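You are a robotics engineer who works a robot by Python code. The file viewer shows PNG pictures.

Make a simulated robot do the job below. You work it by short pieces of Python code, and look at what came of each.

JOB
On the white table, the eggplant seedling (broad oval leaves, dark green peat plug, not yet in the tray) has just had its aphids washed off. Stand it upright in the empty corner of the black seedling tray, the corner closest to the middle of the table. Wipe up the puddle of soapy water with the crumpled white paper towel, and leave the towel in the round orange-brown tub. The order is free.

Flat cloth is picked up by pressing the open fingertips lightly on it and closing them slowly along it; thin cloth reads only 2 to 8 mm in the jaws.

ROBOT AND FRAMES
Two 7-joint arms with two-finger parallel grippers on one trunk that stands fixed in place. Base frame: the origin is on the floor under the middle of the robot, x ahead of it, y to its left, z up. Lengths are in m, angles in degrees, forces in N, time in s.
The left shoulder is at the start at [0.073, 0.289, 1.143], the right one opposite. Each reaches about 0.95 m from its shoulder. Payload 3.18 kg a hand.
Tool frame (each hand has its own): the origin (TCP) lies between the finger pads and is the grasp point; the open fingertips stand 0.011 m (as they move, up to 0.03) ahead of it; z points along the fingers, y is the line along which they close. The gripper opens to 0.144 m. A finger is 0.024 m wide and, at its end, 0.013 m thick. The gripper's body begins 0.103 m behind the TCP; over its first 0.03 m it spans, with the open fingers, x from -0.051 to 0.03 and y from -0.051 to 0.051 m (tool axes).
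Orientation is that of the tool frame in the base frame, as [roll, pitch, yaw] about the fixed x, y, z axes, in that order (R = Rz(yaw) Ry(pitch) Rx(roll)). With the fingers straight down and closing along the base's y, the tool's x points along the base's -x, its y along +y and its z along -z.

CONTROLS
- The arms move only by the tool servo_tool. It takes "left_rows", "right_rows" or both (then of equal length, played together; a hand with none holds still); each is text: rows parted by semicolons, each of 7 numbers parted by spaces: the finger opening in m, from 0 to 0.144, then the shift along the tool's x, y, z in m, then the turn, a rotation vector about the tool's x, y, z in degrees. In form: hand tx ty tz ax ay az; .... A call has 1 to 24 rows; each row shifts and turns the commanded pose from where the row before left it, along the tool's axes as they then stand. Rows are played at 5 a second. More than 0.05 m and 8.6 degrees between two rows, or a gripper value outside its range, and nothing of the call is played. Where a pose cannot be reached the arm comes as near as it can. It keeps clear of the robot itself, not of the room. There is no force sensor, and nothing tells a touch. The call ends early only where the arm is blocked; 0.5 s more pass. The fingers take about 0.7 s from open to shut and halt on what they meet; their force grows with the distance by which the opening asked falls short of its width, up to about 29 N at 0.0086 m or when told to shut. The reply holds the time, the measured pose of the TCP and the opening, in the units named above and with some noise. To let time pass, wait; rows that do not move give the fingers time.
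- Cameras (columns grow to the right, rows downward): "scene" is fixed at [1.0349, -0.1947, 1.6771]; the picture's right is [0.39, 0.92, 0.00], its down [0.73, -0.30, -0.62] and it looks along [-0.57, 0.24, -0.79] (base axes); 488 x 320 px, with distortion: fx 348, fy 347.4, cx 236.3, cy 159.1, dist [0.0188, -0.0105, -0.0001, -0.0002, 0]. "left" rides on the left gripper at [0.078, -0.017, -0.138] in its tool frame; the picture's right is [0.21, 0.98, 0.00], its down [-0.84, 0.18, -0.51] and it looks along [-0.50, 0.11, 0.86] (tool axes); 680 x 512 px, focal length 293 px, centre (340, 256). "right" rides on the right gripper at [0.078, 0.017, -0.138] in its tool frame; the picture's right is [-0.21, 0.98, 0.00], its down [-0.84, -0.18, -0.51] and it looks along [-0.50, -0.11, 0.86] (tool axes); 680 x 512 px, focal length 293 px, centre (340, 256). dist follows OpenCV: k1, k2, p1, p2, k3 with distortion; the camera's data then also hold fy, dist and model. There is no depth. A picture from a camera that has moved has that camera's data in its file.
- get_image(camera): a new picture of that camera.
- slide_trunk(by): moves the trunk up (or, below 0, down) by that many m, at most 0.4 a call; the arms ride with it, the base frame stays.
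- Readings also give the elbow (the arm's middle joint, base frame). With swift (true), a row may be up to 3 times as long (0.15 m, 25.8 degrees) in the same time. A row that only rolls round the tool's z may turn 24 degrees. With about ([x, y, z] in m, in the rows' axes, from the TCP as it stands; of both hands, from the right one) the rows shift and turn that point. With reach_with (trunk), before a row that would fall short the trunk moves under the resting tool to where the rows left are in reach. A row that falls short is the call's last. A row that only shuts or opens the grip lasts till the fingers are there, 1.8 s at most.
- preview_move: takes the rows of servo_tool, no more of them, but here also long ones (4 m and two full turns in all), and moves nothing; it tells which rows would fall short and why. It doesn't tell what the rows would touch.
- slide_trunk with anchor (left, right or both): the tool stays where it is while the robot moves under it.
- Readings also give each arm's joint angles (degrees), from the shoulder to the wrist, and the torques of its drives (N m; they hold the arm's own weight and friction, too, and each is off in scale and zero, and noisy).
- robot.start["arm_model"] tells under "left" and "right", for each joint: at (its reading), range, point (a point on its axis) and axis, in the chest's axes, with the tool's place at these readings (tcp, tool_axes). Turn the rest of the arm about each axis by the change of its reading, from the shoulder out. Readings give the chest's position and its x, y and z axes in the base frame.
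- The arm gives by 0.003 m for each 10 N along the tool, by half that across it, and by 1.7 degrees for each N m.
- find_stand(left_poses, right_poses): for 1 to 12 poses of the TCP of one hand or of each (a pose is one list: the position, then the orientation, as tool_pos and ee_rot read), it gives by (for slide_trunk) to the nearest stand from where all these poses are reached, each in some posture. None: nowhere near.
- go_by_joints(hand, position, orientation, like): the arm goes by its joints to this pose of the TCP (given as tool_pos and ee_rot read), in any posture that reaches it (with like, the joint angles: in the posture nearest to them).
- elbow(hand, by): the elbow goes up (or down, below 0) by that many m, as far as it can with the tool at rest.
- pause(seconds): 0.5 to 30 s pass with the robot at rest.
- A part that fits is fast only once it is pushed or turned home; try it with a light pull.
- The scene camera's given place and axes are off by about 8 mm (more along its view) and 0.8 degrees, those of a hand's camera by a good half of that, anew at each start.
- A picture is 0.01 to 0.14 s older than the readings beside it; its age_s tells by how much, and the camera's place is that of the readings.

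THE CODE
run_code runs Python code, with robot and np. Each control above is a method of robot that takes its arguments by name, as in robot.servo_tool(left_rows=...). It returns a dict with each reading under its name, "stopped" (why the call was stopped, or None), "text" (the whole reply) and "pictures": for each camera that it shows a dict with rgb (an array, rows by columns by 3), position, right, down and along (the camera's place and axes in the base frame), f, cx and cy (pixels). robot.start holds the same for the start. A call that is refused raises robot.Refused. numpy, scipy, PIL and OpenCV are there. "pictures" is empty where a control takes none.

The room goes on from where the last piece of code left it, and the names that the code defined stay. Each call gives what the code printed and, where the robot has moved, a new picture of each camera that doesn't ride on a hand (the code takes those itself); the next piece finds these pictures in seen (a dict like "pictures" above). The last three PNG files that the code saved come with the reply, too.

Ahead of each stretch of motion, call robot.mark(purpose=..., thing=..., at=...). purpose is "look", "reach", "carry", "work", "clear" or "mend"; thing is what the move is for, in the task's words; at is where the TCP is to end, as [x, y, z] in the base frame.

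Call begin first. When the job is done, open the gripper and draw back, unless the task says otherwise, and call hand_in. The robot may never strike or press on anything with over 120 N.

Request:
begin()

```text
The code runs in /workdir/runs/start0.
time_s: 0.0
left_tool_pos: [0.3924, 0.146, 1.2311]
left_ee_rot: [-179.9, 0.1, -179.9]
left_finger_gap: 0.1442
left_joint angles: [140.2, 31.6, -86.2, 102.4, -96.1, 134.1, -151.1]
left_joint torques: [15.02, -0.72, 6.77, -5.54, 0.11, -0.04, 0.04]
left_elbow: [0.3088, 0.4503, 1.3718]
right_tool_pos: [0.3757, -0.1858, 1.2167]
right_ee_rot: [179.9, 0.0, -180.0]
right_finger_gap: 0.1437
right_joint angles: [139.2, 38.6, -84.8, 109.5, -96.7, 135.3, -151.4]
right_joint torques: [9.42, -3.13, 8.05, -7.4, -0.08, 0.15, -0.11]
right_elbow: [0.2961, -0.4935, 1.3527]
trunk travel left (down, up): [-0.225, 0.144]
chest position: [0.0538, 0.0, 1.1456]
chest axes: [[0.9938, -0.0004, -0.1115], [0.0004, 1.0, 0.0], [0.1115, 0.0, 0.9938]]
at 0 s; pictures: scene
```

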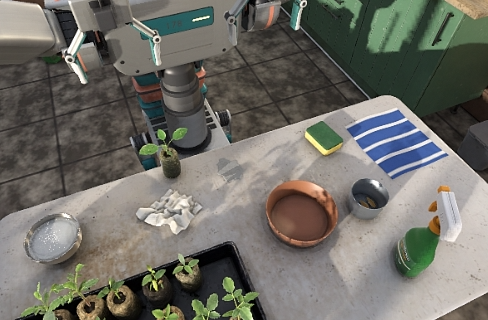

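```python
from PIL import Image
import cv2
print(robot.start.keys())
print(robot.start['arm_model'])
def save(p,name,s=1):
    im=Image.fromarray(np.asarray(p['rgb']).astype(np.uint8))
    if s!=1: im=im.resize((int(im.width*s),int(im.height*s)),Image.LANCZOS)
    im.save(name)
P0={}
for c in ['scene','left','right']:
    r=robot.get_image(camera=c)
    p=r['pictures'][c]; P0[c]=p
    print(c,{k:v for k,v in p.items() if k!='rgb'})
save(P0['scene'],'scene.png',3);save(P0['left'],'l.png',1.6);save(P0['right'],'r.png',1.6)
```

```text
dict_keys(['stopped', 'text', 'time_s', 'left_tool_pos', 'left_ee_rot', 'left_finger_gap', 'left_joint angles', 'left_joint torques', 'left_elbow', 'right_tool_pos', 'right_ee_rot', 'right_finger_gap', 'right_joint angles', 'right_joint torques', 'right_elbow', 'trunk travel left (down, up)', 'chest position', 'chest axes', 'pictures', 'arm_model'])
{'left': {'at': [140.19, 31.56, -86.2, 102.39, -96.07, 134.1, -151.11], 'range': [[-66.0, 170.0], [-23.0, 147.0], [-147.0, 147.0], [2.0, 144.0], [-164.0, 164.0], [-164.0, 164.0], [-172.0, 172.0]], 'point': [[0.02, 0.2156, 0.0], [0.02, 0.2886, 0.0], [0.0796, 0.3457, 0.0715], [0.2275, 0.4525, 0.2521], [0.2632, 0.3614, 0.3066], [0.2998, 0.146, 0.3735], [0.3059, 0.1459, 0.3188]], 'axis': [[0.0, -1.0, 0.0], [-0.7681, 0.0, 0.6403], [-0.5456, -0.5234, -0.6545], [0.7886, -0.0564, -0.6123], [-0.1599, 0.9427, -0.2928], [0.3591, 0.7598, 0.542], [-0.1109, 0.0017, 0.9938]], 'slides': [False, False, False, False, False, False, False], 'tcp': [0.3276, 0.1456, 0.124], 'tool_axes': [[-0.9938, -0.0019, -0.1109], [-0.0017, 1.0, -0.0019], [0.1109, -0.0017, -0.9938]]}, 'right': {'at': [139.25, 38.62, -84.84, 109.54, -96.71, 135.3, -151.4], 'range': [[-66.0, 170.0], [-23.0, 147.0], [-147.0, 147.0], [2.0, 144.0], [-164.0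, 164.0], [-164.0, 164.0], [-172.0, 172.0]], 'point': [[0.02, -0.2156, 0.0], [0.02, -0.2886, 0.0], [0.0757, -0.3567, 0.0646], [0.2162, -0.4915, 0.232], [0.2507, -0.4004, 0.2874], [0.2844, -0.1852, 0.3562], [0.2905, -0.1852, 0.3015]], 'axis': [[0.0, -1.0, 0.0], [0.7575, 0.0, -0.6528], [0.51, -0.6242, 0.5918], [-0.7911, -0.0702, 0.6076], [0.1477, 0.942, 0.3012], [-0.3565, 0.7604, -0.5428], [0.1108, 0.0003, -0.9939]], 'slides': [False, False, False, False, False, False, False], 'tcp': [0.3122, -0.1851, 0.1067], 'tool_axes': [[-0.9939, 0.0001, -0.1108], [0.0001, 1.0, 0.0003], [0.1108, 0.0003, -0.9939]]}}
scene {'position': array([ 1.0349, -0.1947,  1.6771]), 'right': array([0.3861, 0.9224, 0.    ]), 'down': array([ 0.7265, -0.3041, -0.6162]), 'along': array([-0.5684,  0.2379, -0.7876]), 'f': 348.0, 'cx': 236.3, 'cy': 159.1, 'fy': 347.4, 'dist': array([ 0.0188, -0.0105, -0.0001, -0.0002,  0.    ]), 'model': 'radial', 'age_s': 0.025}
left {'position': array([0.3151, 0.129 , 1.3703]), 'right': array([-2.113e-01,  9.775e-01, -9.000e-04]), 'down': array([0.8422, 0.1825, 0.5072]), 'along': array([ 0.4959,  0.1064, -0.8618]), 'f': 292.9, 'cx': 340.0, 'cy': 256.0, 'age_s': 0.044}
right {'position': array([ 0.2986, -0.1687,  1.3556]), 'right': array([0.208 , 0.9782, 0.0013]), 'down': array([ 0.8431, -0.1799,  0.5068]), 'along': array([ 0.496 , -0.1043, -0.8621]), 'f': 292.9, 'cx': 340.0, 'cy': 256.0, 'age_s': 0.038}
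at 0 s; pictures: scene.png, l.png, r.png
```

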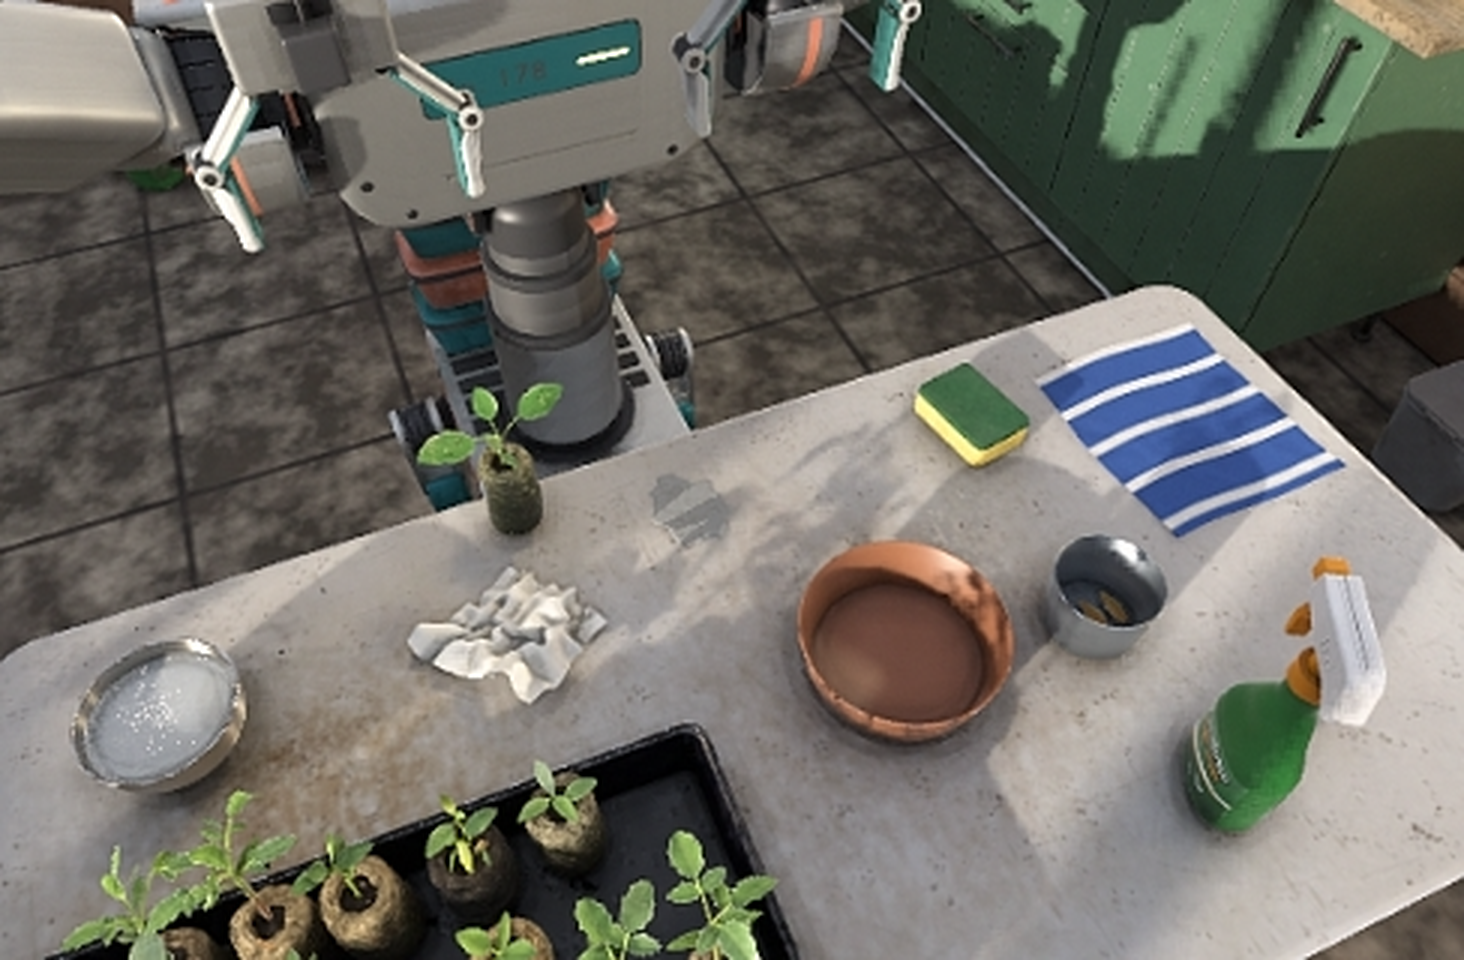

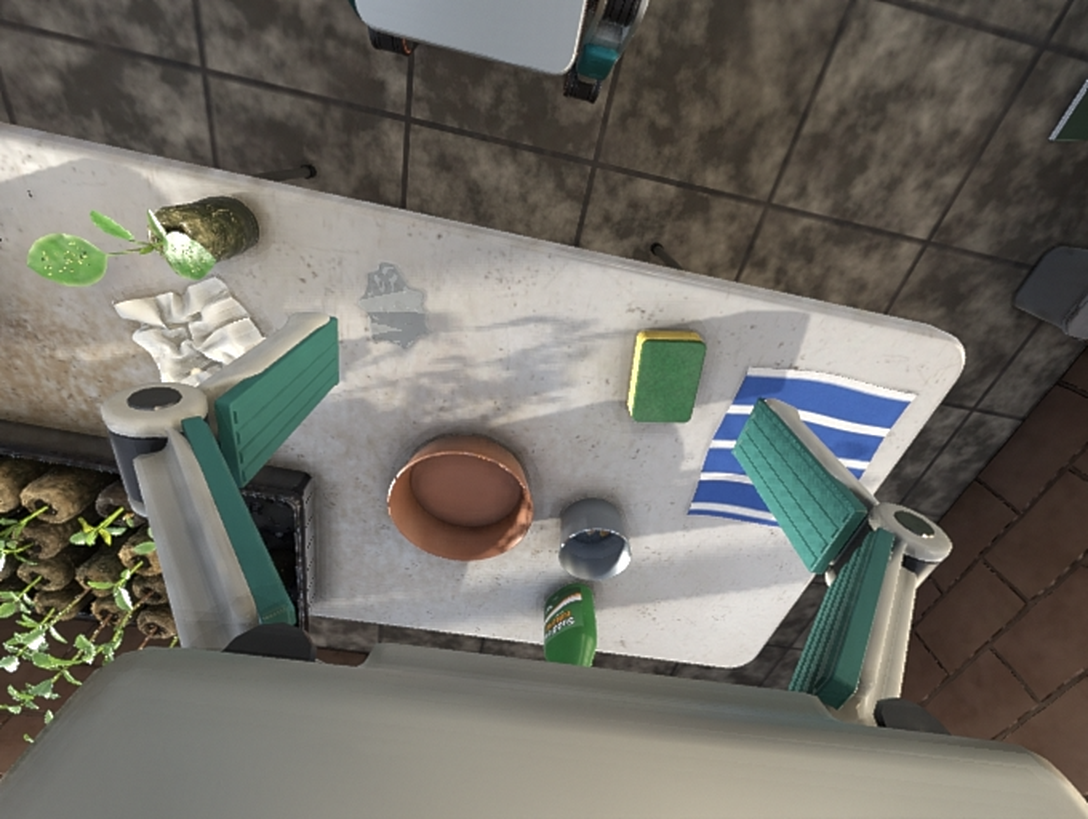

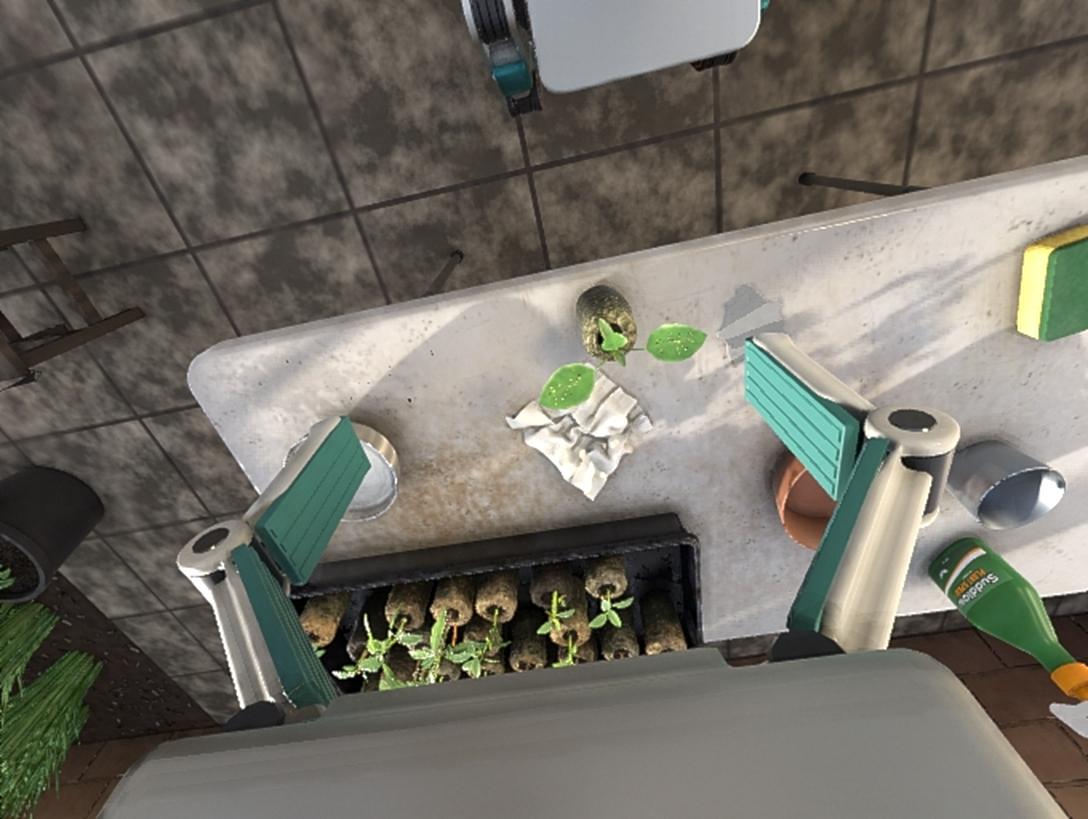

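```python
from PIL import ImageDraw
def crop(p,box,name,s=6,grid=10):
    im=Image.fromarray(np.asarray(p['rgb']).astype(np.uint8)).crop(box)
    im=im.resize((im.width*s,im.height*s),Image.BICUBIC)
    d=ImageDraw.Draw(im)
    for u in range((box[0]//grid+1)*grid,box[2],grid):
        X=(u-box[0]+.5)*s; d.line([X,0,X,8],fill=(255,0,0)); 
        if u%(2*grid)==0:d.text((X-8,10),str(u),fill=(255,255,0))
        for v in range((box[1]//grid+1)*grid,box[3],grid):
            Y=(v-box[1]+.5)*s; d.rectangle([X-.5,Y-.5,X+.5,Y+.5],fill=(255,0,0))
    for v in range((box[1]//grid+1)*grid,box[3],grid):
        Y=(v-box[1]+.5)*s; d.line([0,Y,8,Y],fill=(255,0,0)); 
        if v%(2*grid)==0:d.text((10,Y-5),str(v),fill=(255,255,0))
    im.save(name)
def ray(p,u,v):
    x=(u-p['cx'])/p['f']; y=(v-p['cy'])/p.get('fy',p['f'])
    if 'dist' in p:
        K=np.array([[p['f'],0,p['cx']],[0,p['fy'],p['cy']],[0,0,1]])
        x,y=cv2.undistortPoints(np.array([[[u,v]]],float),K,np.array(p['dist']))[0,0]
    d=np.array(p['along'])+x*np.array(p['right'])+y*np.array(p['down'])
    return np.array(p['position']),d/np.linalg.norm(d)
def onz(p,u,v,z):
    o,d=ray(p,u,v); return o+d*(z-o[2])/d[2]
def tri(obs):
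    A=np.zeros((3,3));b=np.zeros(3);R=[ray(*o) for o in obs]
    for o,d in R:
        M=np.eye(3)-np.outer(d,d);A+=M;b+=M@o
    X=np.linalg.solve(A,b)
    return X.round(4),[round(float(np.linalg.norm(np.cross(X-o,d))),4) for o,d in R]
def proj(p,X):
    q=np.array(X)-p['position']; z=q@p['along']; x=q@p['right']/z;y=q@p['down']/z
    if 'dist' in p:
        r2=x*x+y*y;k=1+p['dist'][0]*r2+p['dist'][1]*r2*r2;x*=k;y*=k
    return np.array([p['cx']+p['f']*x,p['cy']+p.get('fy',p['f'])*y])
crop(P0['scene'],(120,110,290,320),'a.png',6)
crop(P0['left'],(0,100,290,350),'b.png',5)
crop(P0['right'],(300,160,520,420),'c.png',5)
```

```text
at 0 s; pictures: a.png, b.png, c.png
```

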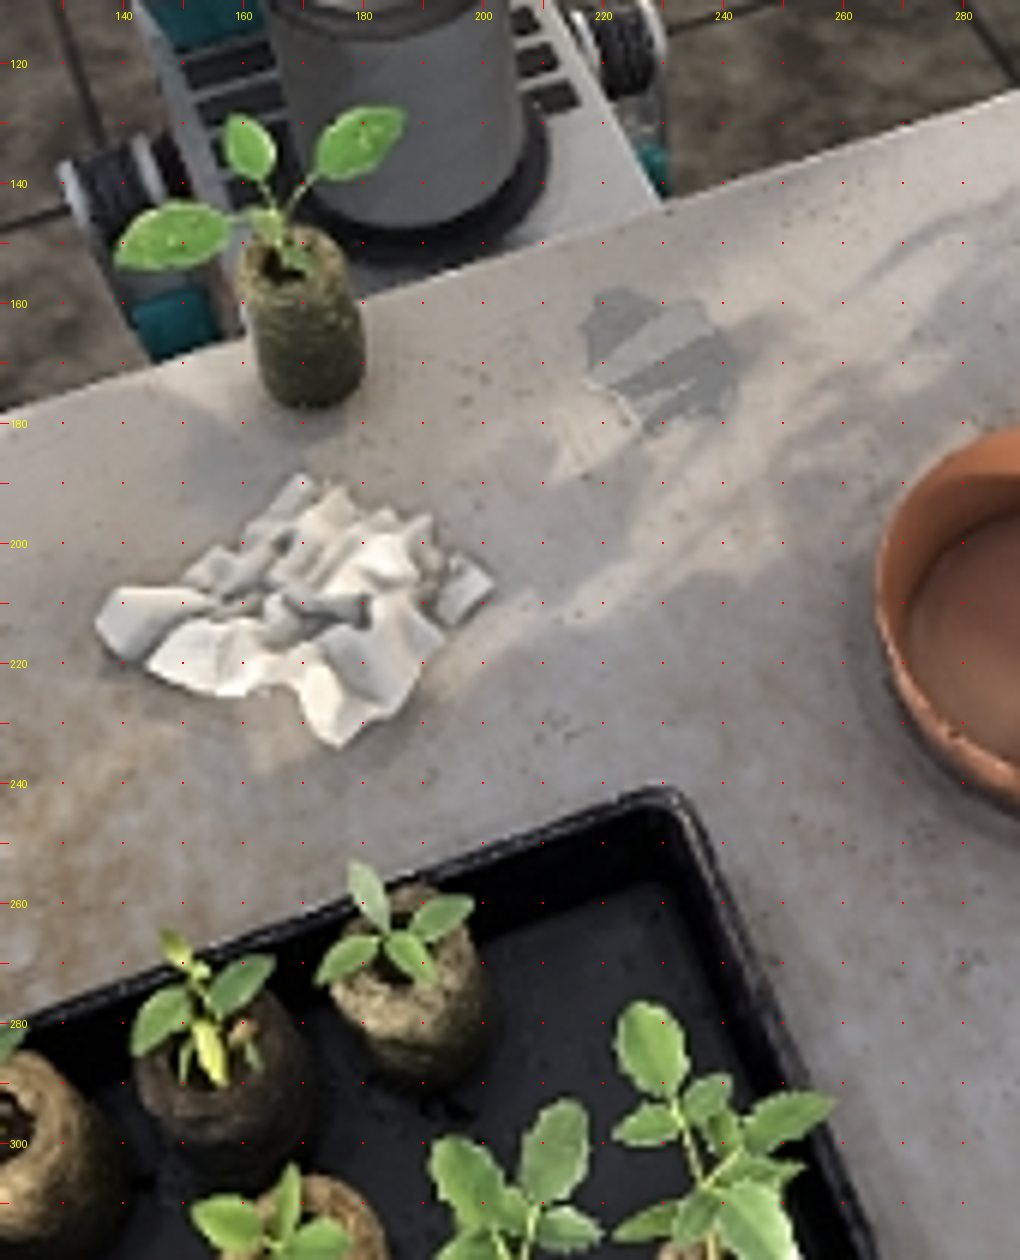

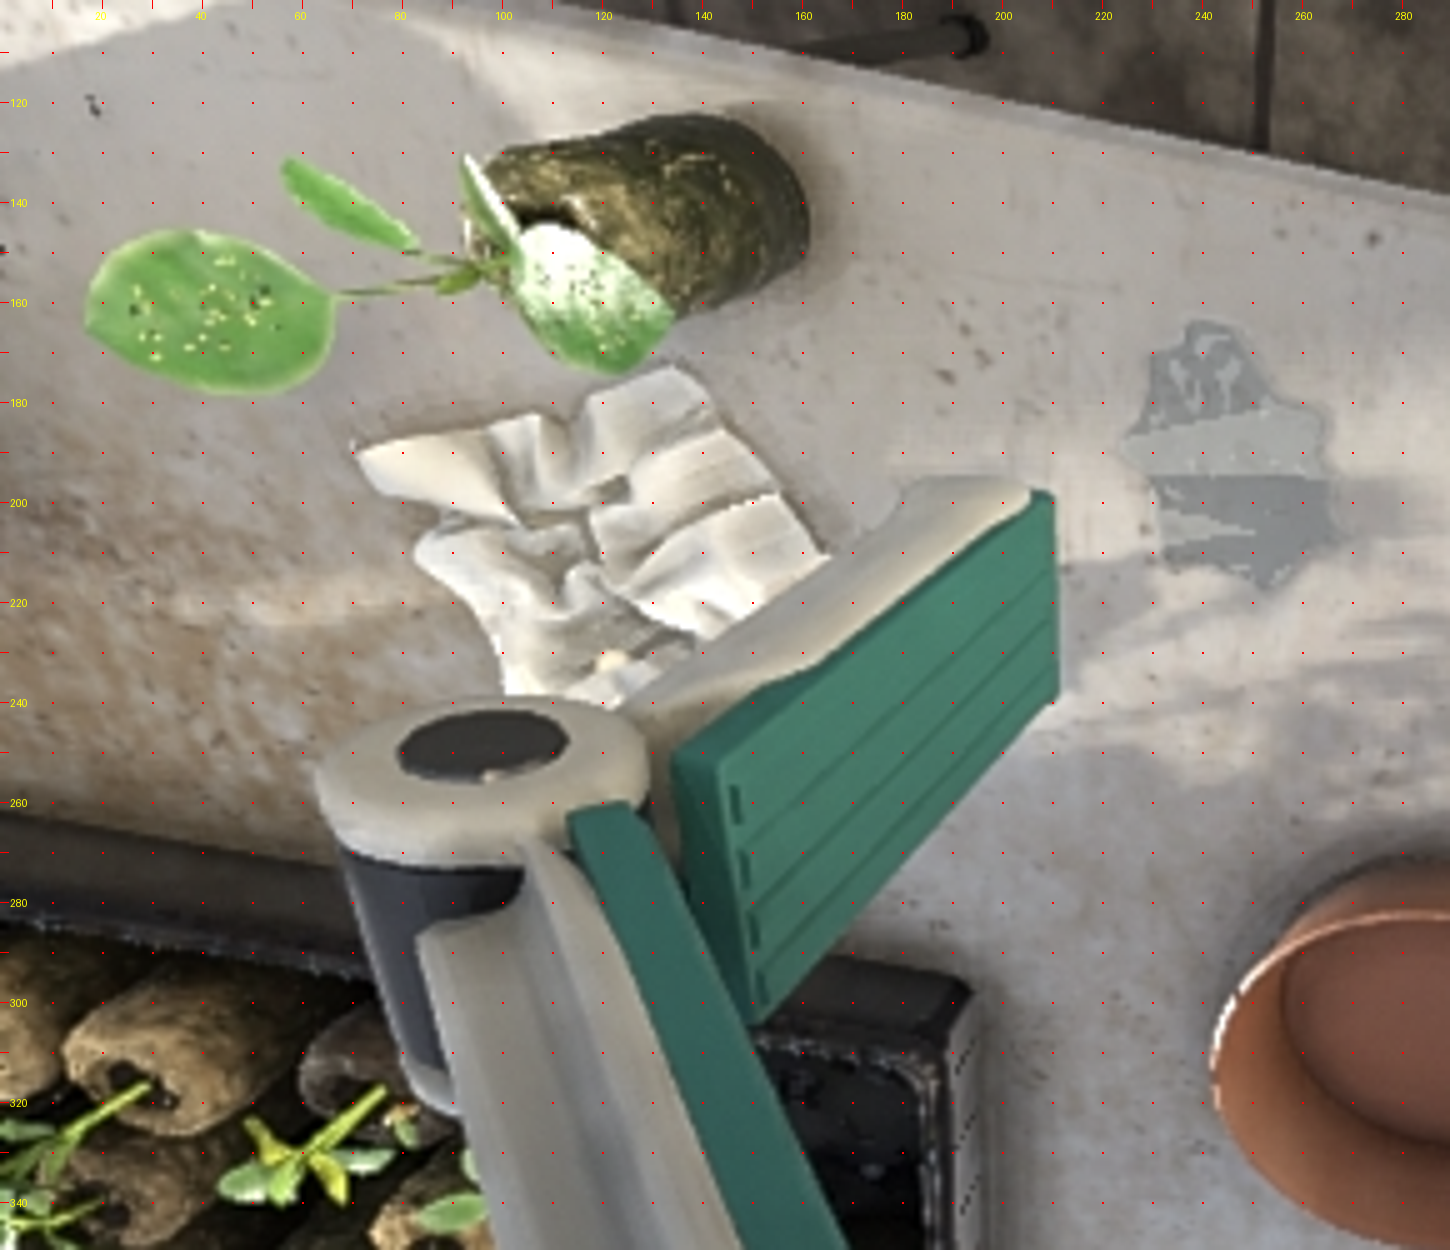

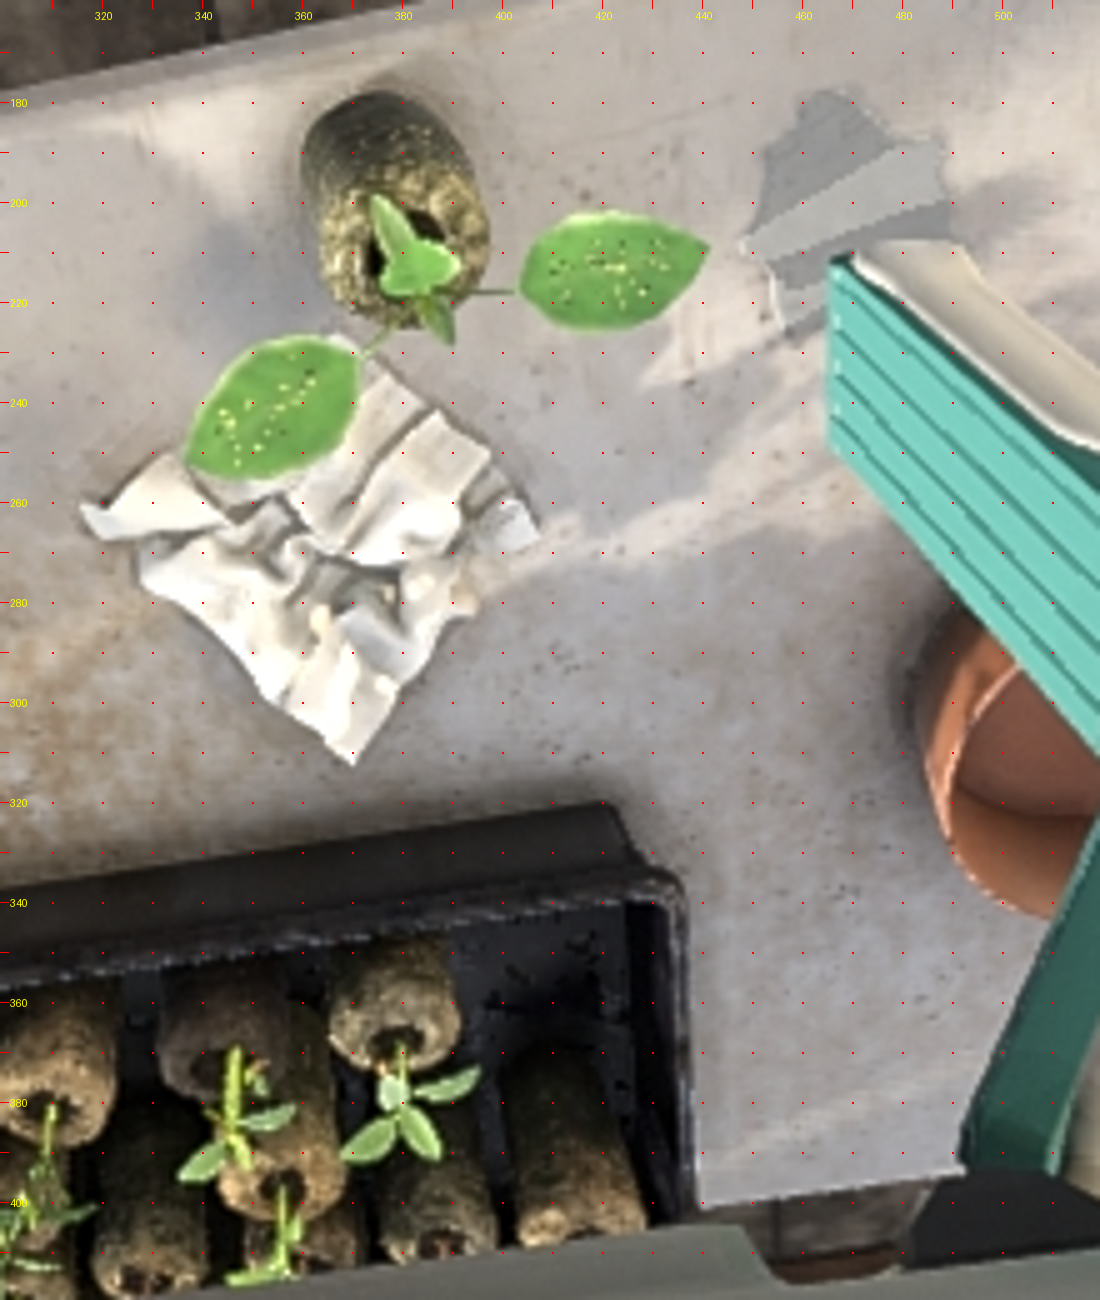

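```python
S,L,R=P0['scene'],P0['left'],P0['right']
T=lambda n,o:print(n,tri(o))
T('puddle top',[(S,220.5,158),(L,239,164),(R,464,177.5)])
T('puddle left corner',[(S,217.5,173),(L,224,188),(R,448,208)])
T('puddle right corner',[(S,236.5,160.5),(L,263,182),(R,487,187.5)])
T('towel left corner',[(S,135.5,213),(L,70,189.5),(R,315.5,260.5)])
T('towel top corner',[(S,169.5,188.5),(L,134,172.5),(R,367,226)])
T('towel far corner',[(S,175.5,234),(R,370,312.5)])
T('towel right corner',[(S,202,206.5),(R,407.5,267)])
T('plug top hole',[(S,167,153),(L,108,147),(R,380,209)])
T('leaf A tip',[(S,138.5,153),(L,16.5,164),(R,336.5,251)])
T('leaf B tip',[(S,187,129),(L,134,163),(R,441.5,209)])
T('leaf C tip',[(S,158,128.5),(L,56,131)])
T('tray corner rim',[(S,232,241.5),(L,186,311),(R,433,335)])
T('tray corner bottom',[(L,193,297),(R,421,320)])
T('neighbor plug top',[(S,185,270),(R,379,367)])
T('dirt',[(L,18,120),(R,431/1.6,354/1.6)])
crop(P0['scene'],(250,100,488,320),'a.png',5)
crop(P0['left'],(220,190,460,430),'b.png',5)
crop(P0['right'],(450,130,680,430),'c.png',4)
```

```text
puddle top (array([ 0.4573, -0.0035,  0.904 ]), [0.0026, 0.0032, 0.0046])
puddle left corner (array([ 0.5025, -0.0283,  0.9023]), [0.002, 0.0043, 0.0055])
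puddle right corner (array([0.4808, 0.0346, 0.9004]), [0.0038, 0.0047, 0.0065])
towel left corner (array([ 0.548 , -0.2616,  0.9182]), [0.0019, 0.0026, 0.004])
towel top corner (array([ 0.5042, -0.1639,  0.909 ]), [0.0016, 0.0036, 0.0045])
towel far corner (array([ 0.6574, -0.1874,  0.9524]), [0.0018, 0.0018])
towel right corner (array([ 0.5953, -0.1065,  0.9215]), [0.0033, 0.0033])
plug top hole (array([ 0.4479, -0.1434,  0.9838]), [0.002, 0.0038, 0.0045])
leaf A tip (array([ 0.4692, -0.2081,  1.0392]), [0.0007, 0.0031, 0.0034])
leaf B tip (array([ 0.4402, -0.0793,  1.0397]), [0.0008, 0.0031, 0.0034])
leaf C tip (array([ 0.4174, -0.1458,  1.0478]), [0.0004, 0.0004])
tray corner rim (array([ 0.7286, -0.077 ,  0.9581]), [0.0025, 0.0047, 0.0058])
tray corner bottom (array([ 0.7552, -0.0899,  0.889 ]), [0.0013, 0.0013])
neighbor plug top (array([ 0.7596, -0.1914,  0.9893]), [0.0004, 0.0004])
dirt (array([ 0.4646, -0.3252,  0.8996]), [0.0046, 0.0046])
at 0 s; pictures: a.png, b.png, c.png
```

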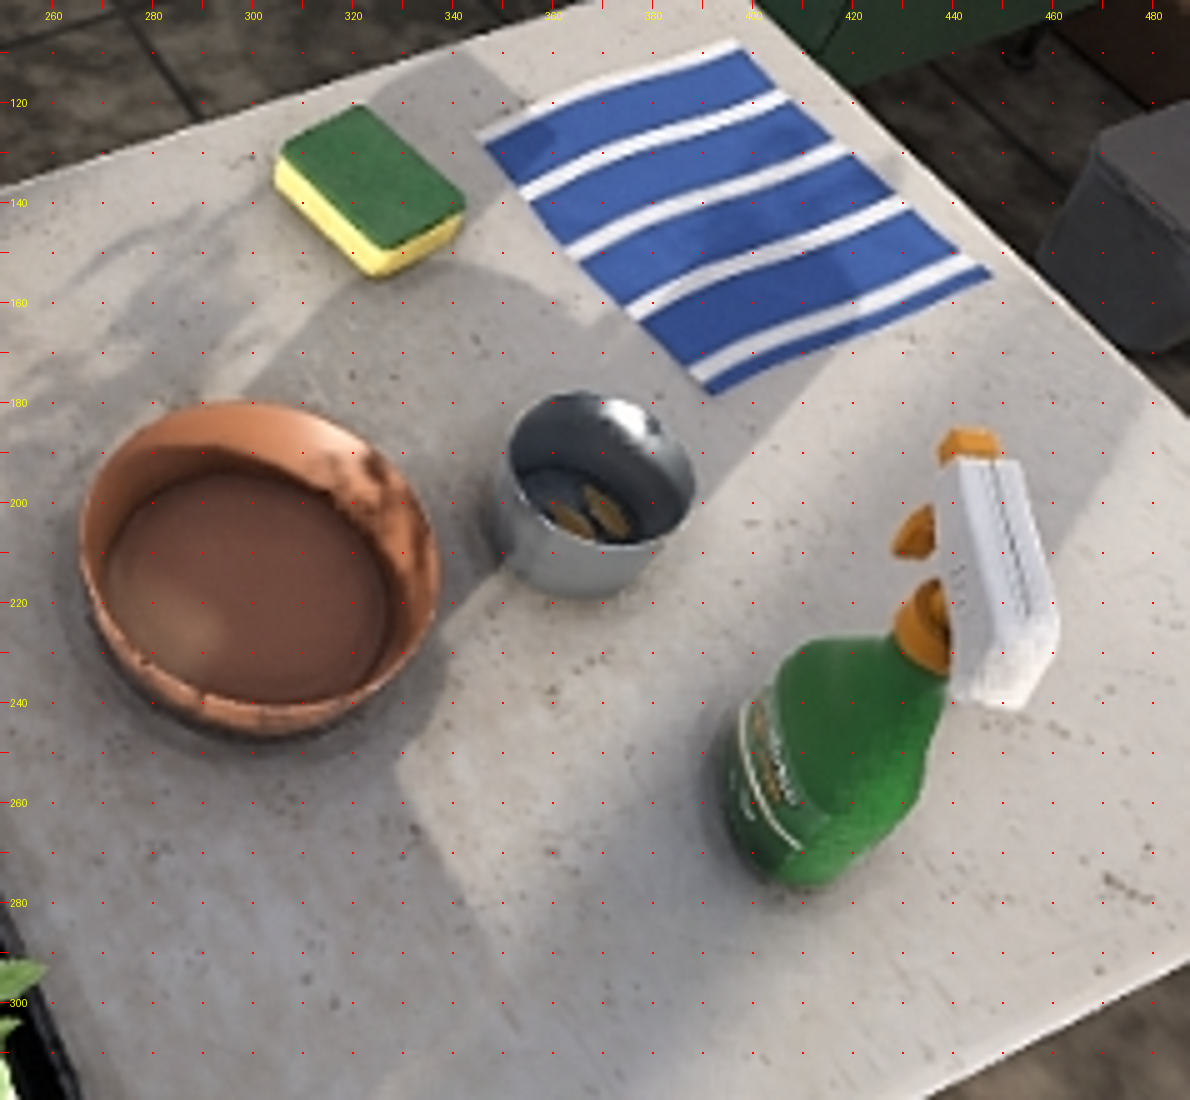

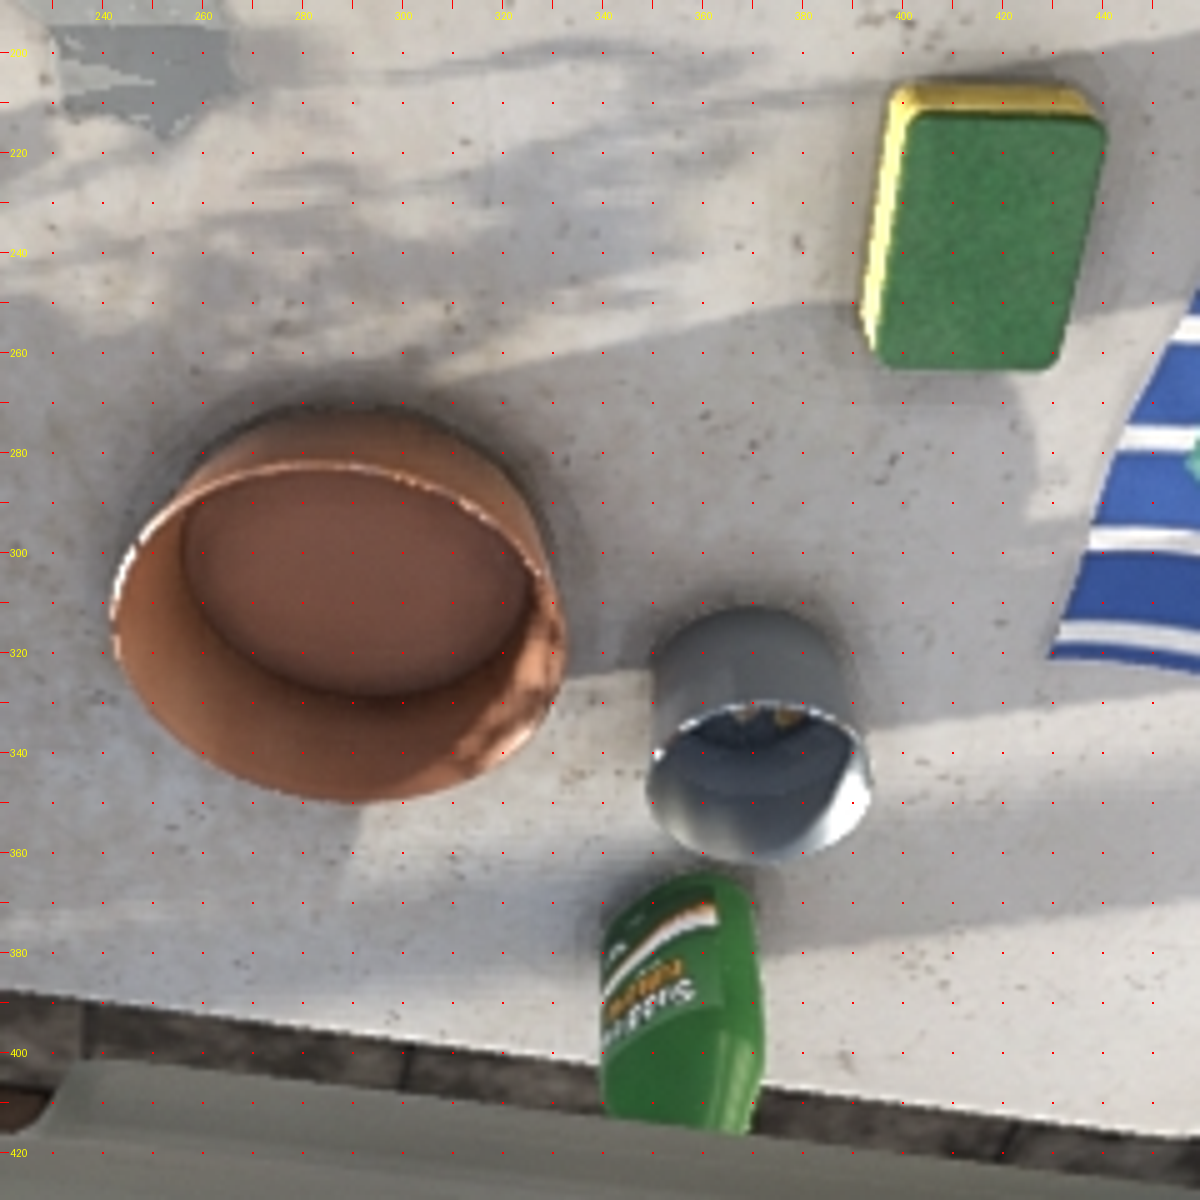

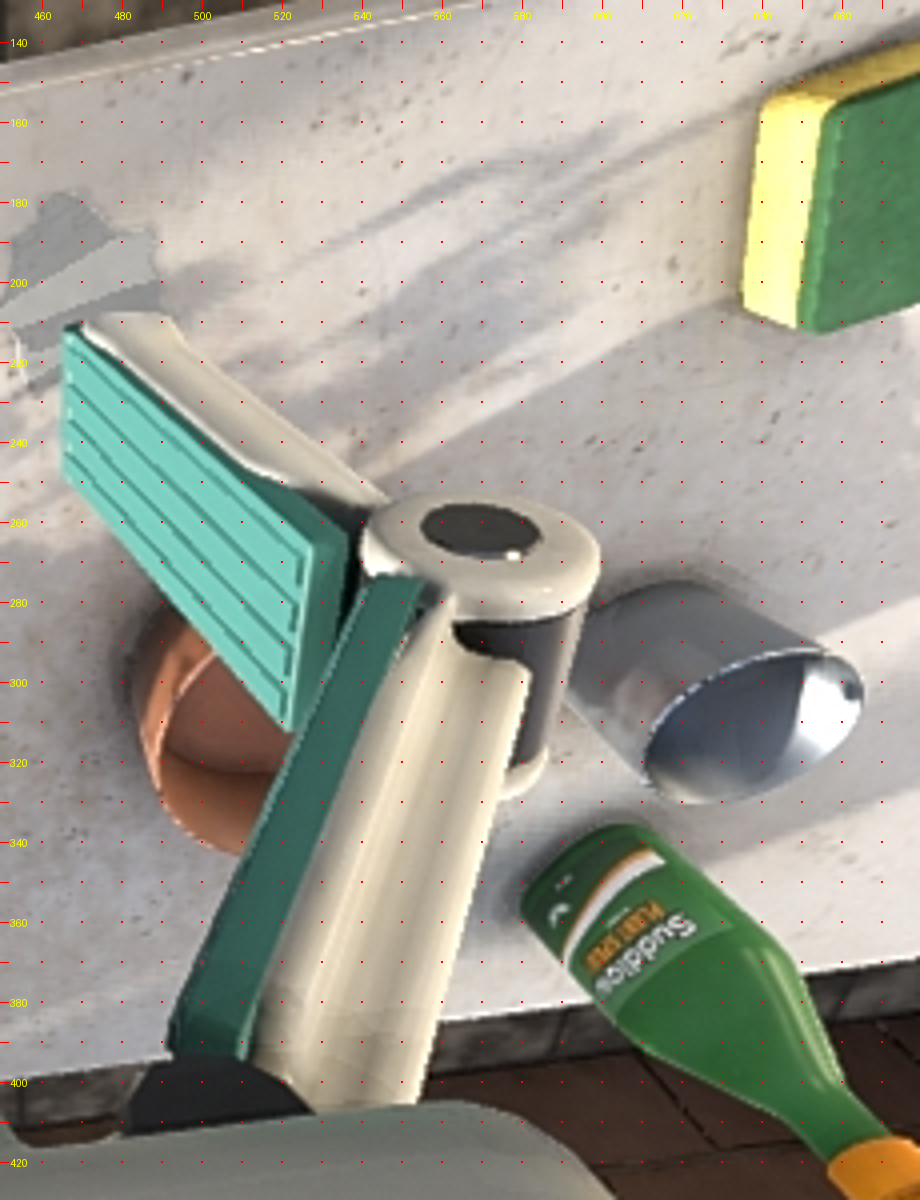

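```python
def projN(p,X):
    q=X-p['position']; z=q@p['along']; x=q@p['right']/z;y=q@p['down']/z
    if 'dist' in p:
        r2=x*x+y*y;k=1+p['dist'][0]*r2+p['dist'][1]*r2*r2;x=x*k;y=y*k
    return p['cx']+p['f']*x,p['cy']+p.get('fy',p['f'])*y
def ortho(p,z,xr,yr,res=0.001):
    xs=np.arange(xr[0],xr[1],res);ys=np.arange(yr[0],yr[1],res)
    X=np.stack(list(np.meshgrid(xs,ys,indexing='ij'))+[np.full((len(xs),len(ys)),z)],-1)
    u,v=projN(p,X)
    return cv2.remap(np.asarray(p['rgb']).astype(np.uint8),u.astype(np.float32),v.astype(np.float32),cv2.INTER_CUBIC)
def orthosave(p,z,xr,yr,name,res=0.001,g=0.05,gamma=1):
    a=ortho(p,z,xr,yr,res)
    if gamma!=1:a=(255*(a/255.)**gamma).astype(np.uint8)
    im=Image.fromarray(a);d=ImageDraw.Draw(im)
    for x in np.arange(np.ceil(xr[0]/g)*g,xr[1],g):
        d.text((2,(x-xr[0])/res-5),'%.2f'%x,fill=(255,255,0))
        for y in np.arange(np.ceil(yr[0]/g)*g,yr[1],g):
            X,Y=(y-yr[0])/res,(x-xr[0])/res;d.line([X-2,Y,X+2,Y],fill=(255,0,0));d.line([X,Y-2,X,Y+2],fill=(255,0,0))
    for y in np.arange(np.ceil(yr[0]/g)*g,yr[1],g): d.text(((y-yr[0])/res-12,2),'%.2f'%y,fill=(255,255,0))
    im.save(name)
for p,n in [(S,'a'),(L,'b'),(R,'c')]: orthosave(p,0.901,(0.35,1.05),(-0.6,0.65),n+'.png')
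```

```text
at 0 s; pictures: a.png, b.png, c.png
```

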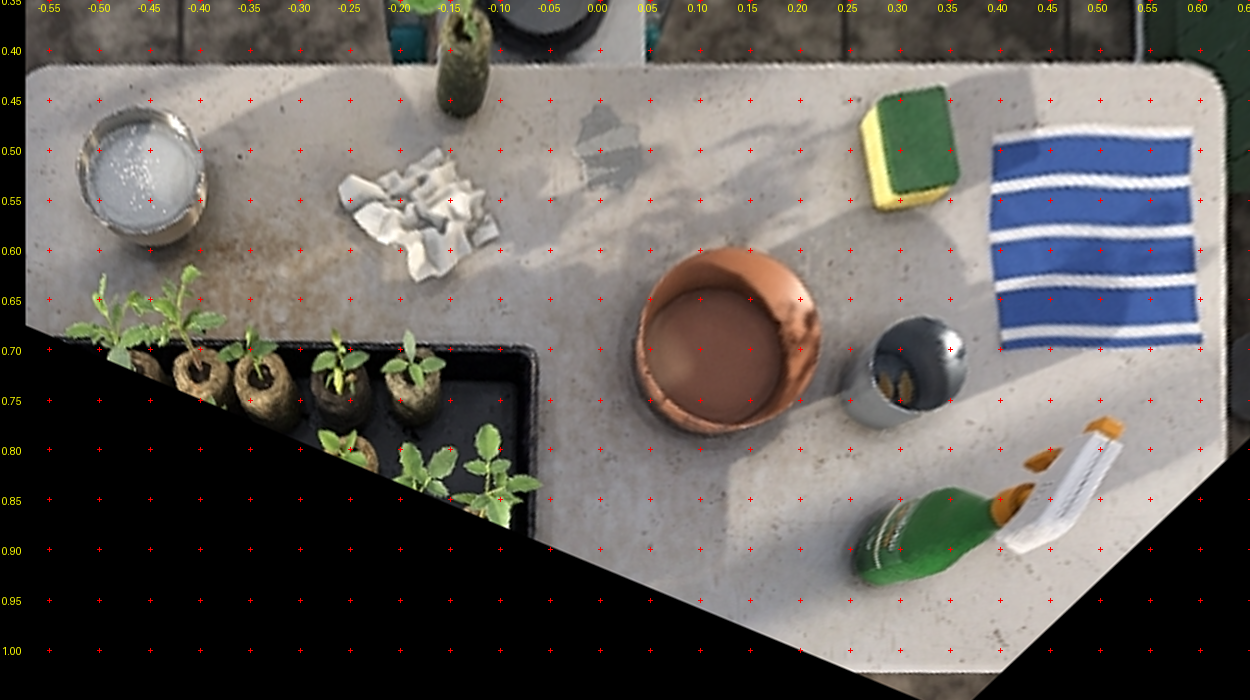

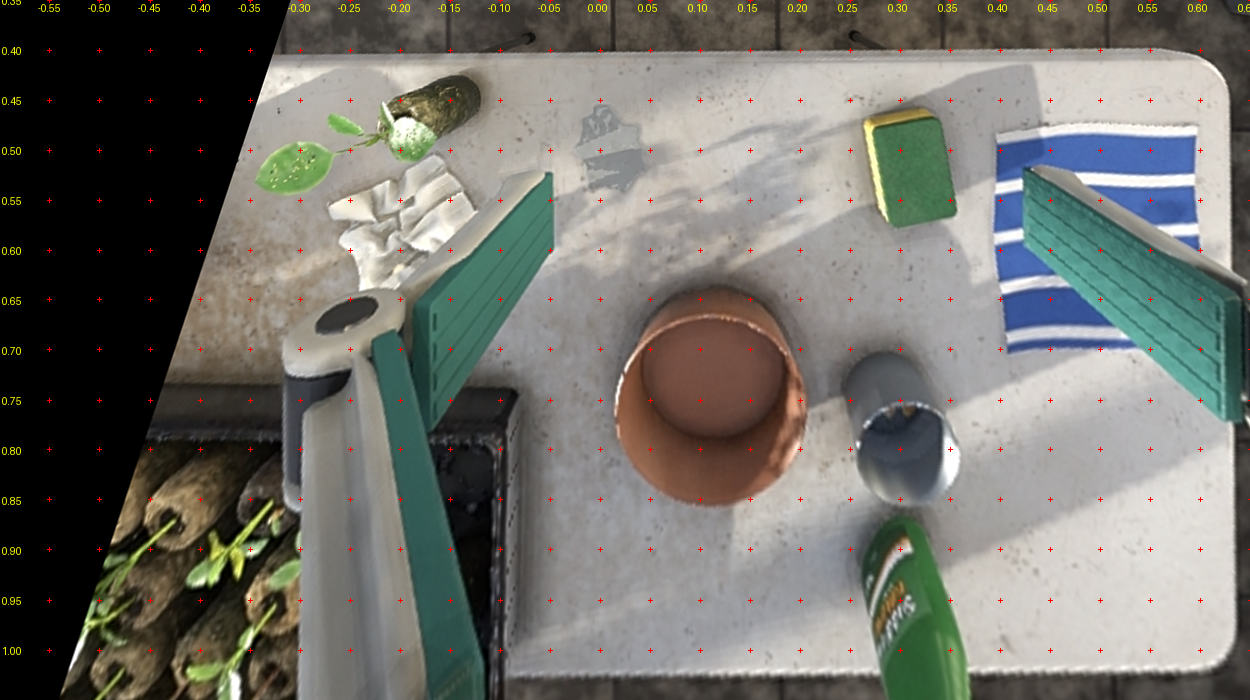

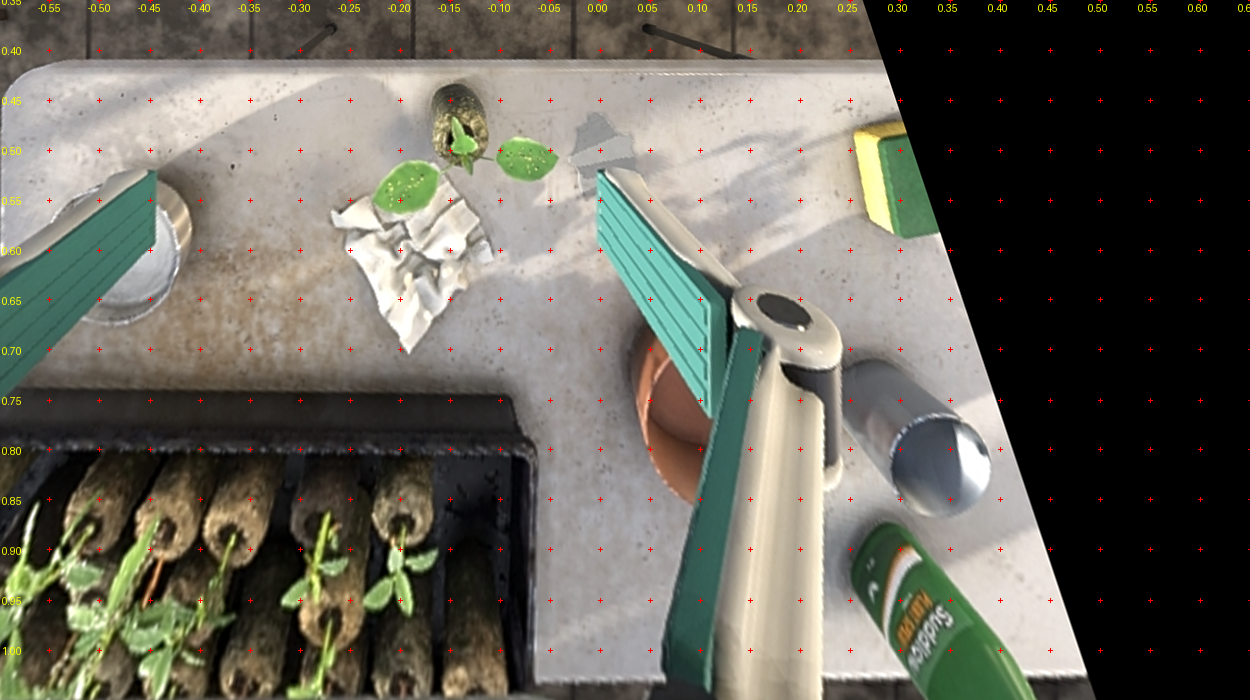

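```python
from scipy.spatial.transform import Rotation as Rot
from scipy.optimize import least_squares
st=robot.start
def pose(r,h='right'):
    return np.array(r[h+'_tool_pos']),Rot.from_euler('xyz',r[h+'_ee_rot'],degrees=True).as_matrix()
pR,RR=pose(st)
def tool_at(p,u,v,axis,val,pR=pR,RR=RR):
    o,d=ray(p,u,v);o=RR.T@(o-pR);d=RR.T@d
    return (o+d*(val-o[axis])/d[axis]).round(4)
# right cam: +y finger pad corners
for n,(u,v) in dict(tip_near=(466,212),tip_far=(465.5,247),base_near=(528,265),base_far=(522,312)).items():
    print(n,tool_at(R,u,v,1,0.072))
for n,(u,v) in dict(joint=(570,262),link0=(542,274),link1=(492,388)).items():
    print(n,tool_at(R,u,v,0,0.012))
for n,(u,v) in dict(tip_near=(347/1.6,418/1.6),tip_far=(370/1.6,465/1.6),base_near=(257/1.6,528/1.6),base_far=(303/1.6,583/1.6)).items():
    print(n,tool_at(R,u,v,1,-0.072))
crop(S,(50,0,200,100),'a.png',8)
crop(R,(320,330,450,420),'b.png',10)
crop(R,(325,170,450,262),'c.png',10)
```

```text
tip_near [0.0037 0.072  0.0111]
tip_far [-0.0188  0.072   0.0116]
base_near [ 0.0078  0.072  -0.0493]
base_far [-0.0148  0.072  -0.0495]
joint [ 0.012   0.0807 -0.0569]
link0 [ 0.012   0.0699 -0.0606]
link1 [ 0.012   0.0386 -0.0969]
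tip_near [ 0.0043 -0.072   0.0076]
tip_far [-0.0174 -0.072   0.0073]
base_near [ 0.0078 -0.072  -0.0515]
base_far [-0.0157 -0.072  -0.0497]
at 0 s; pictures: a.png, b.png, c.png
```

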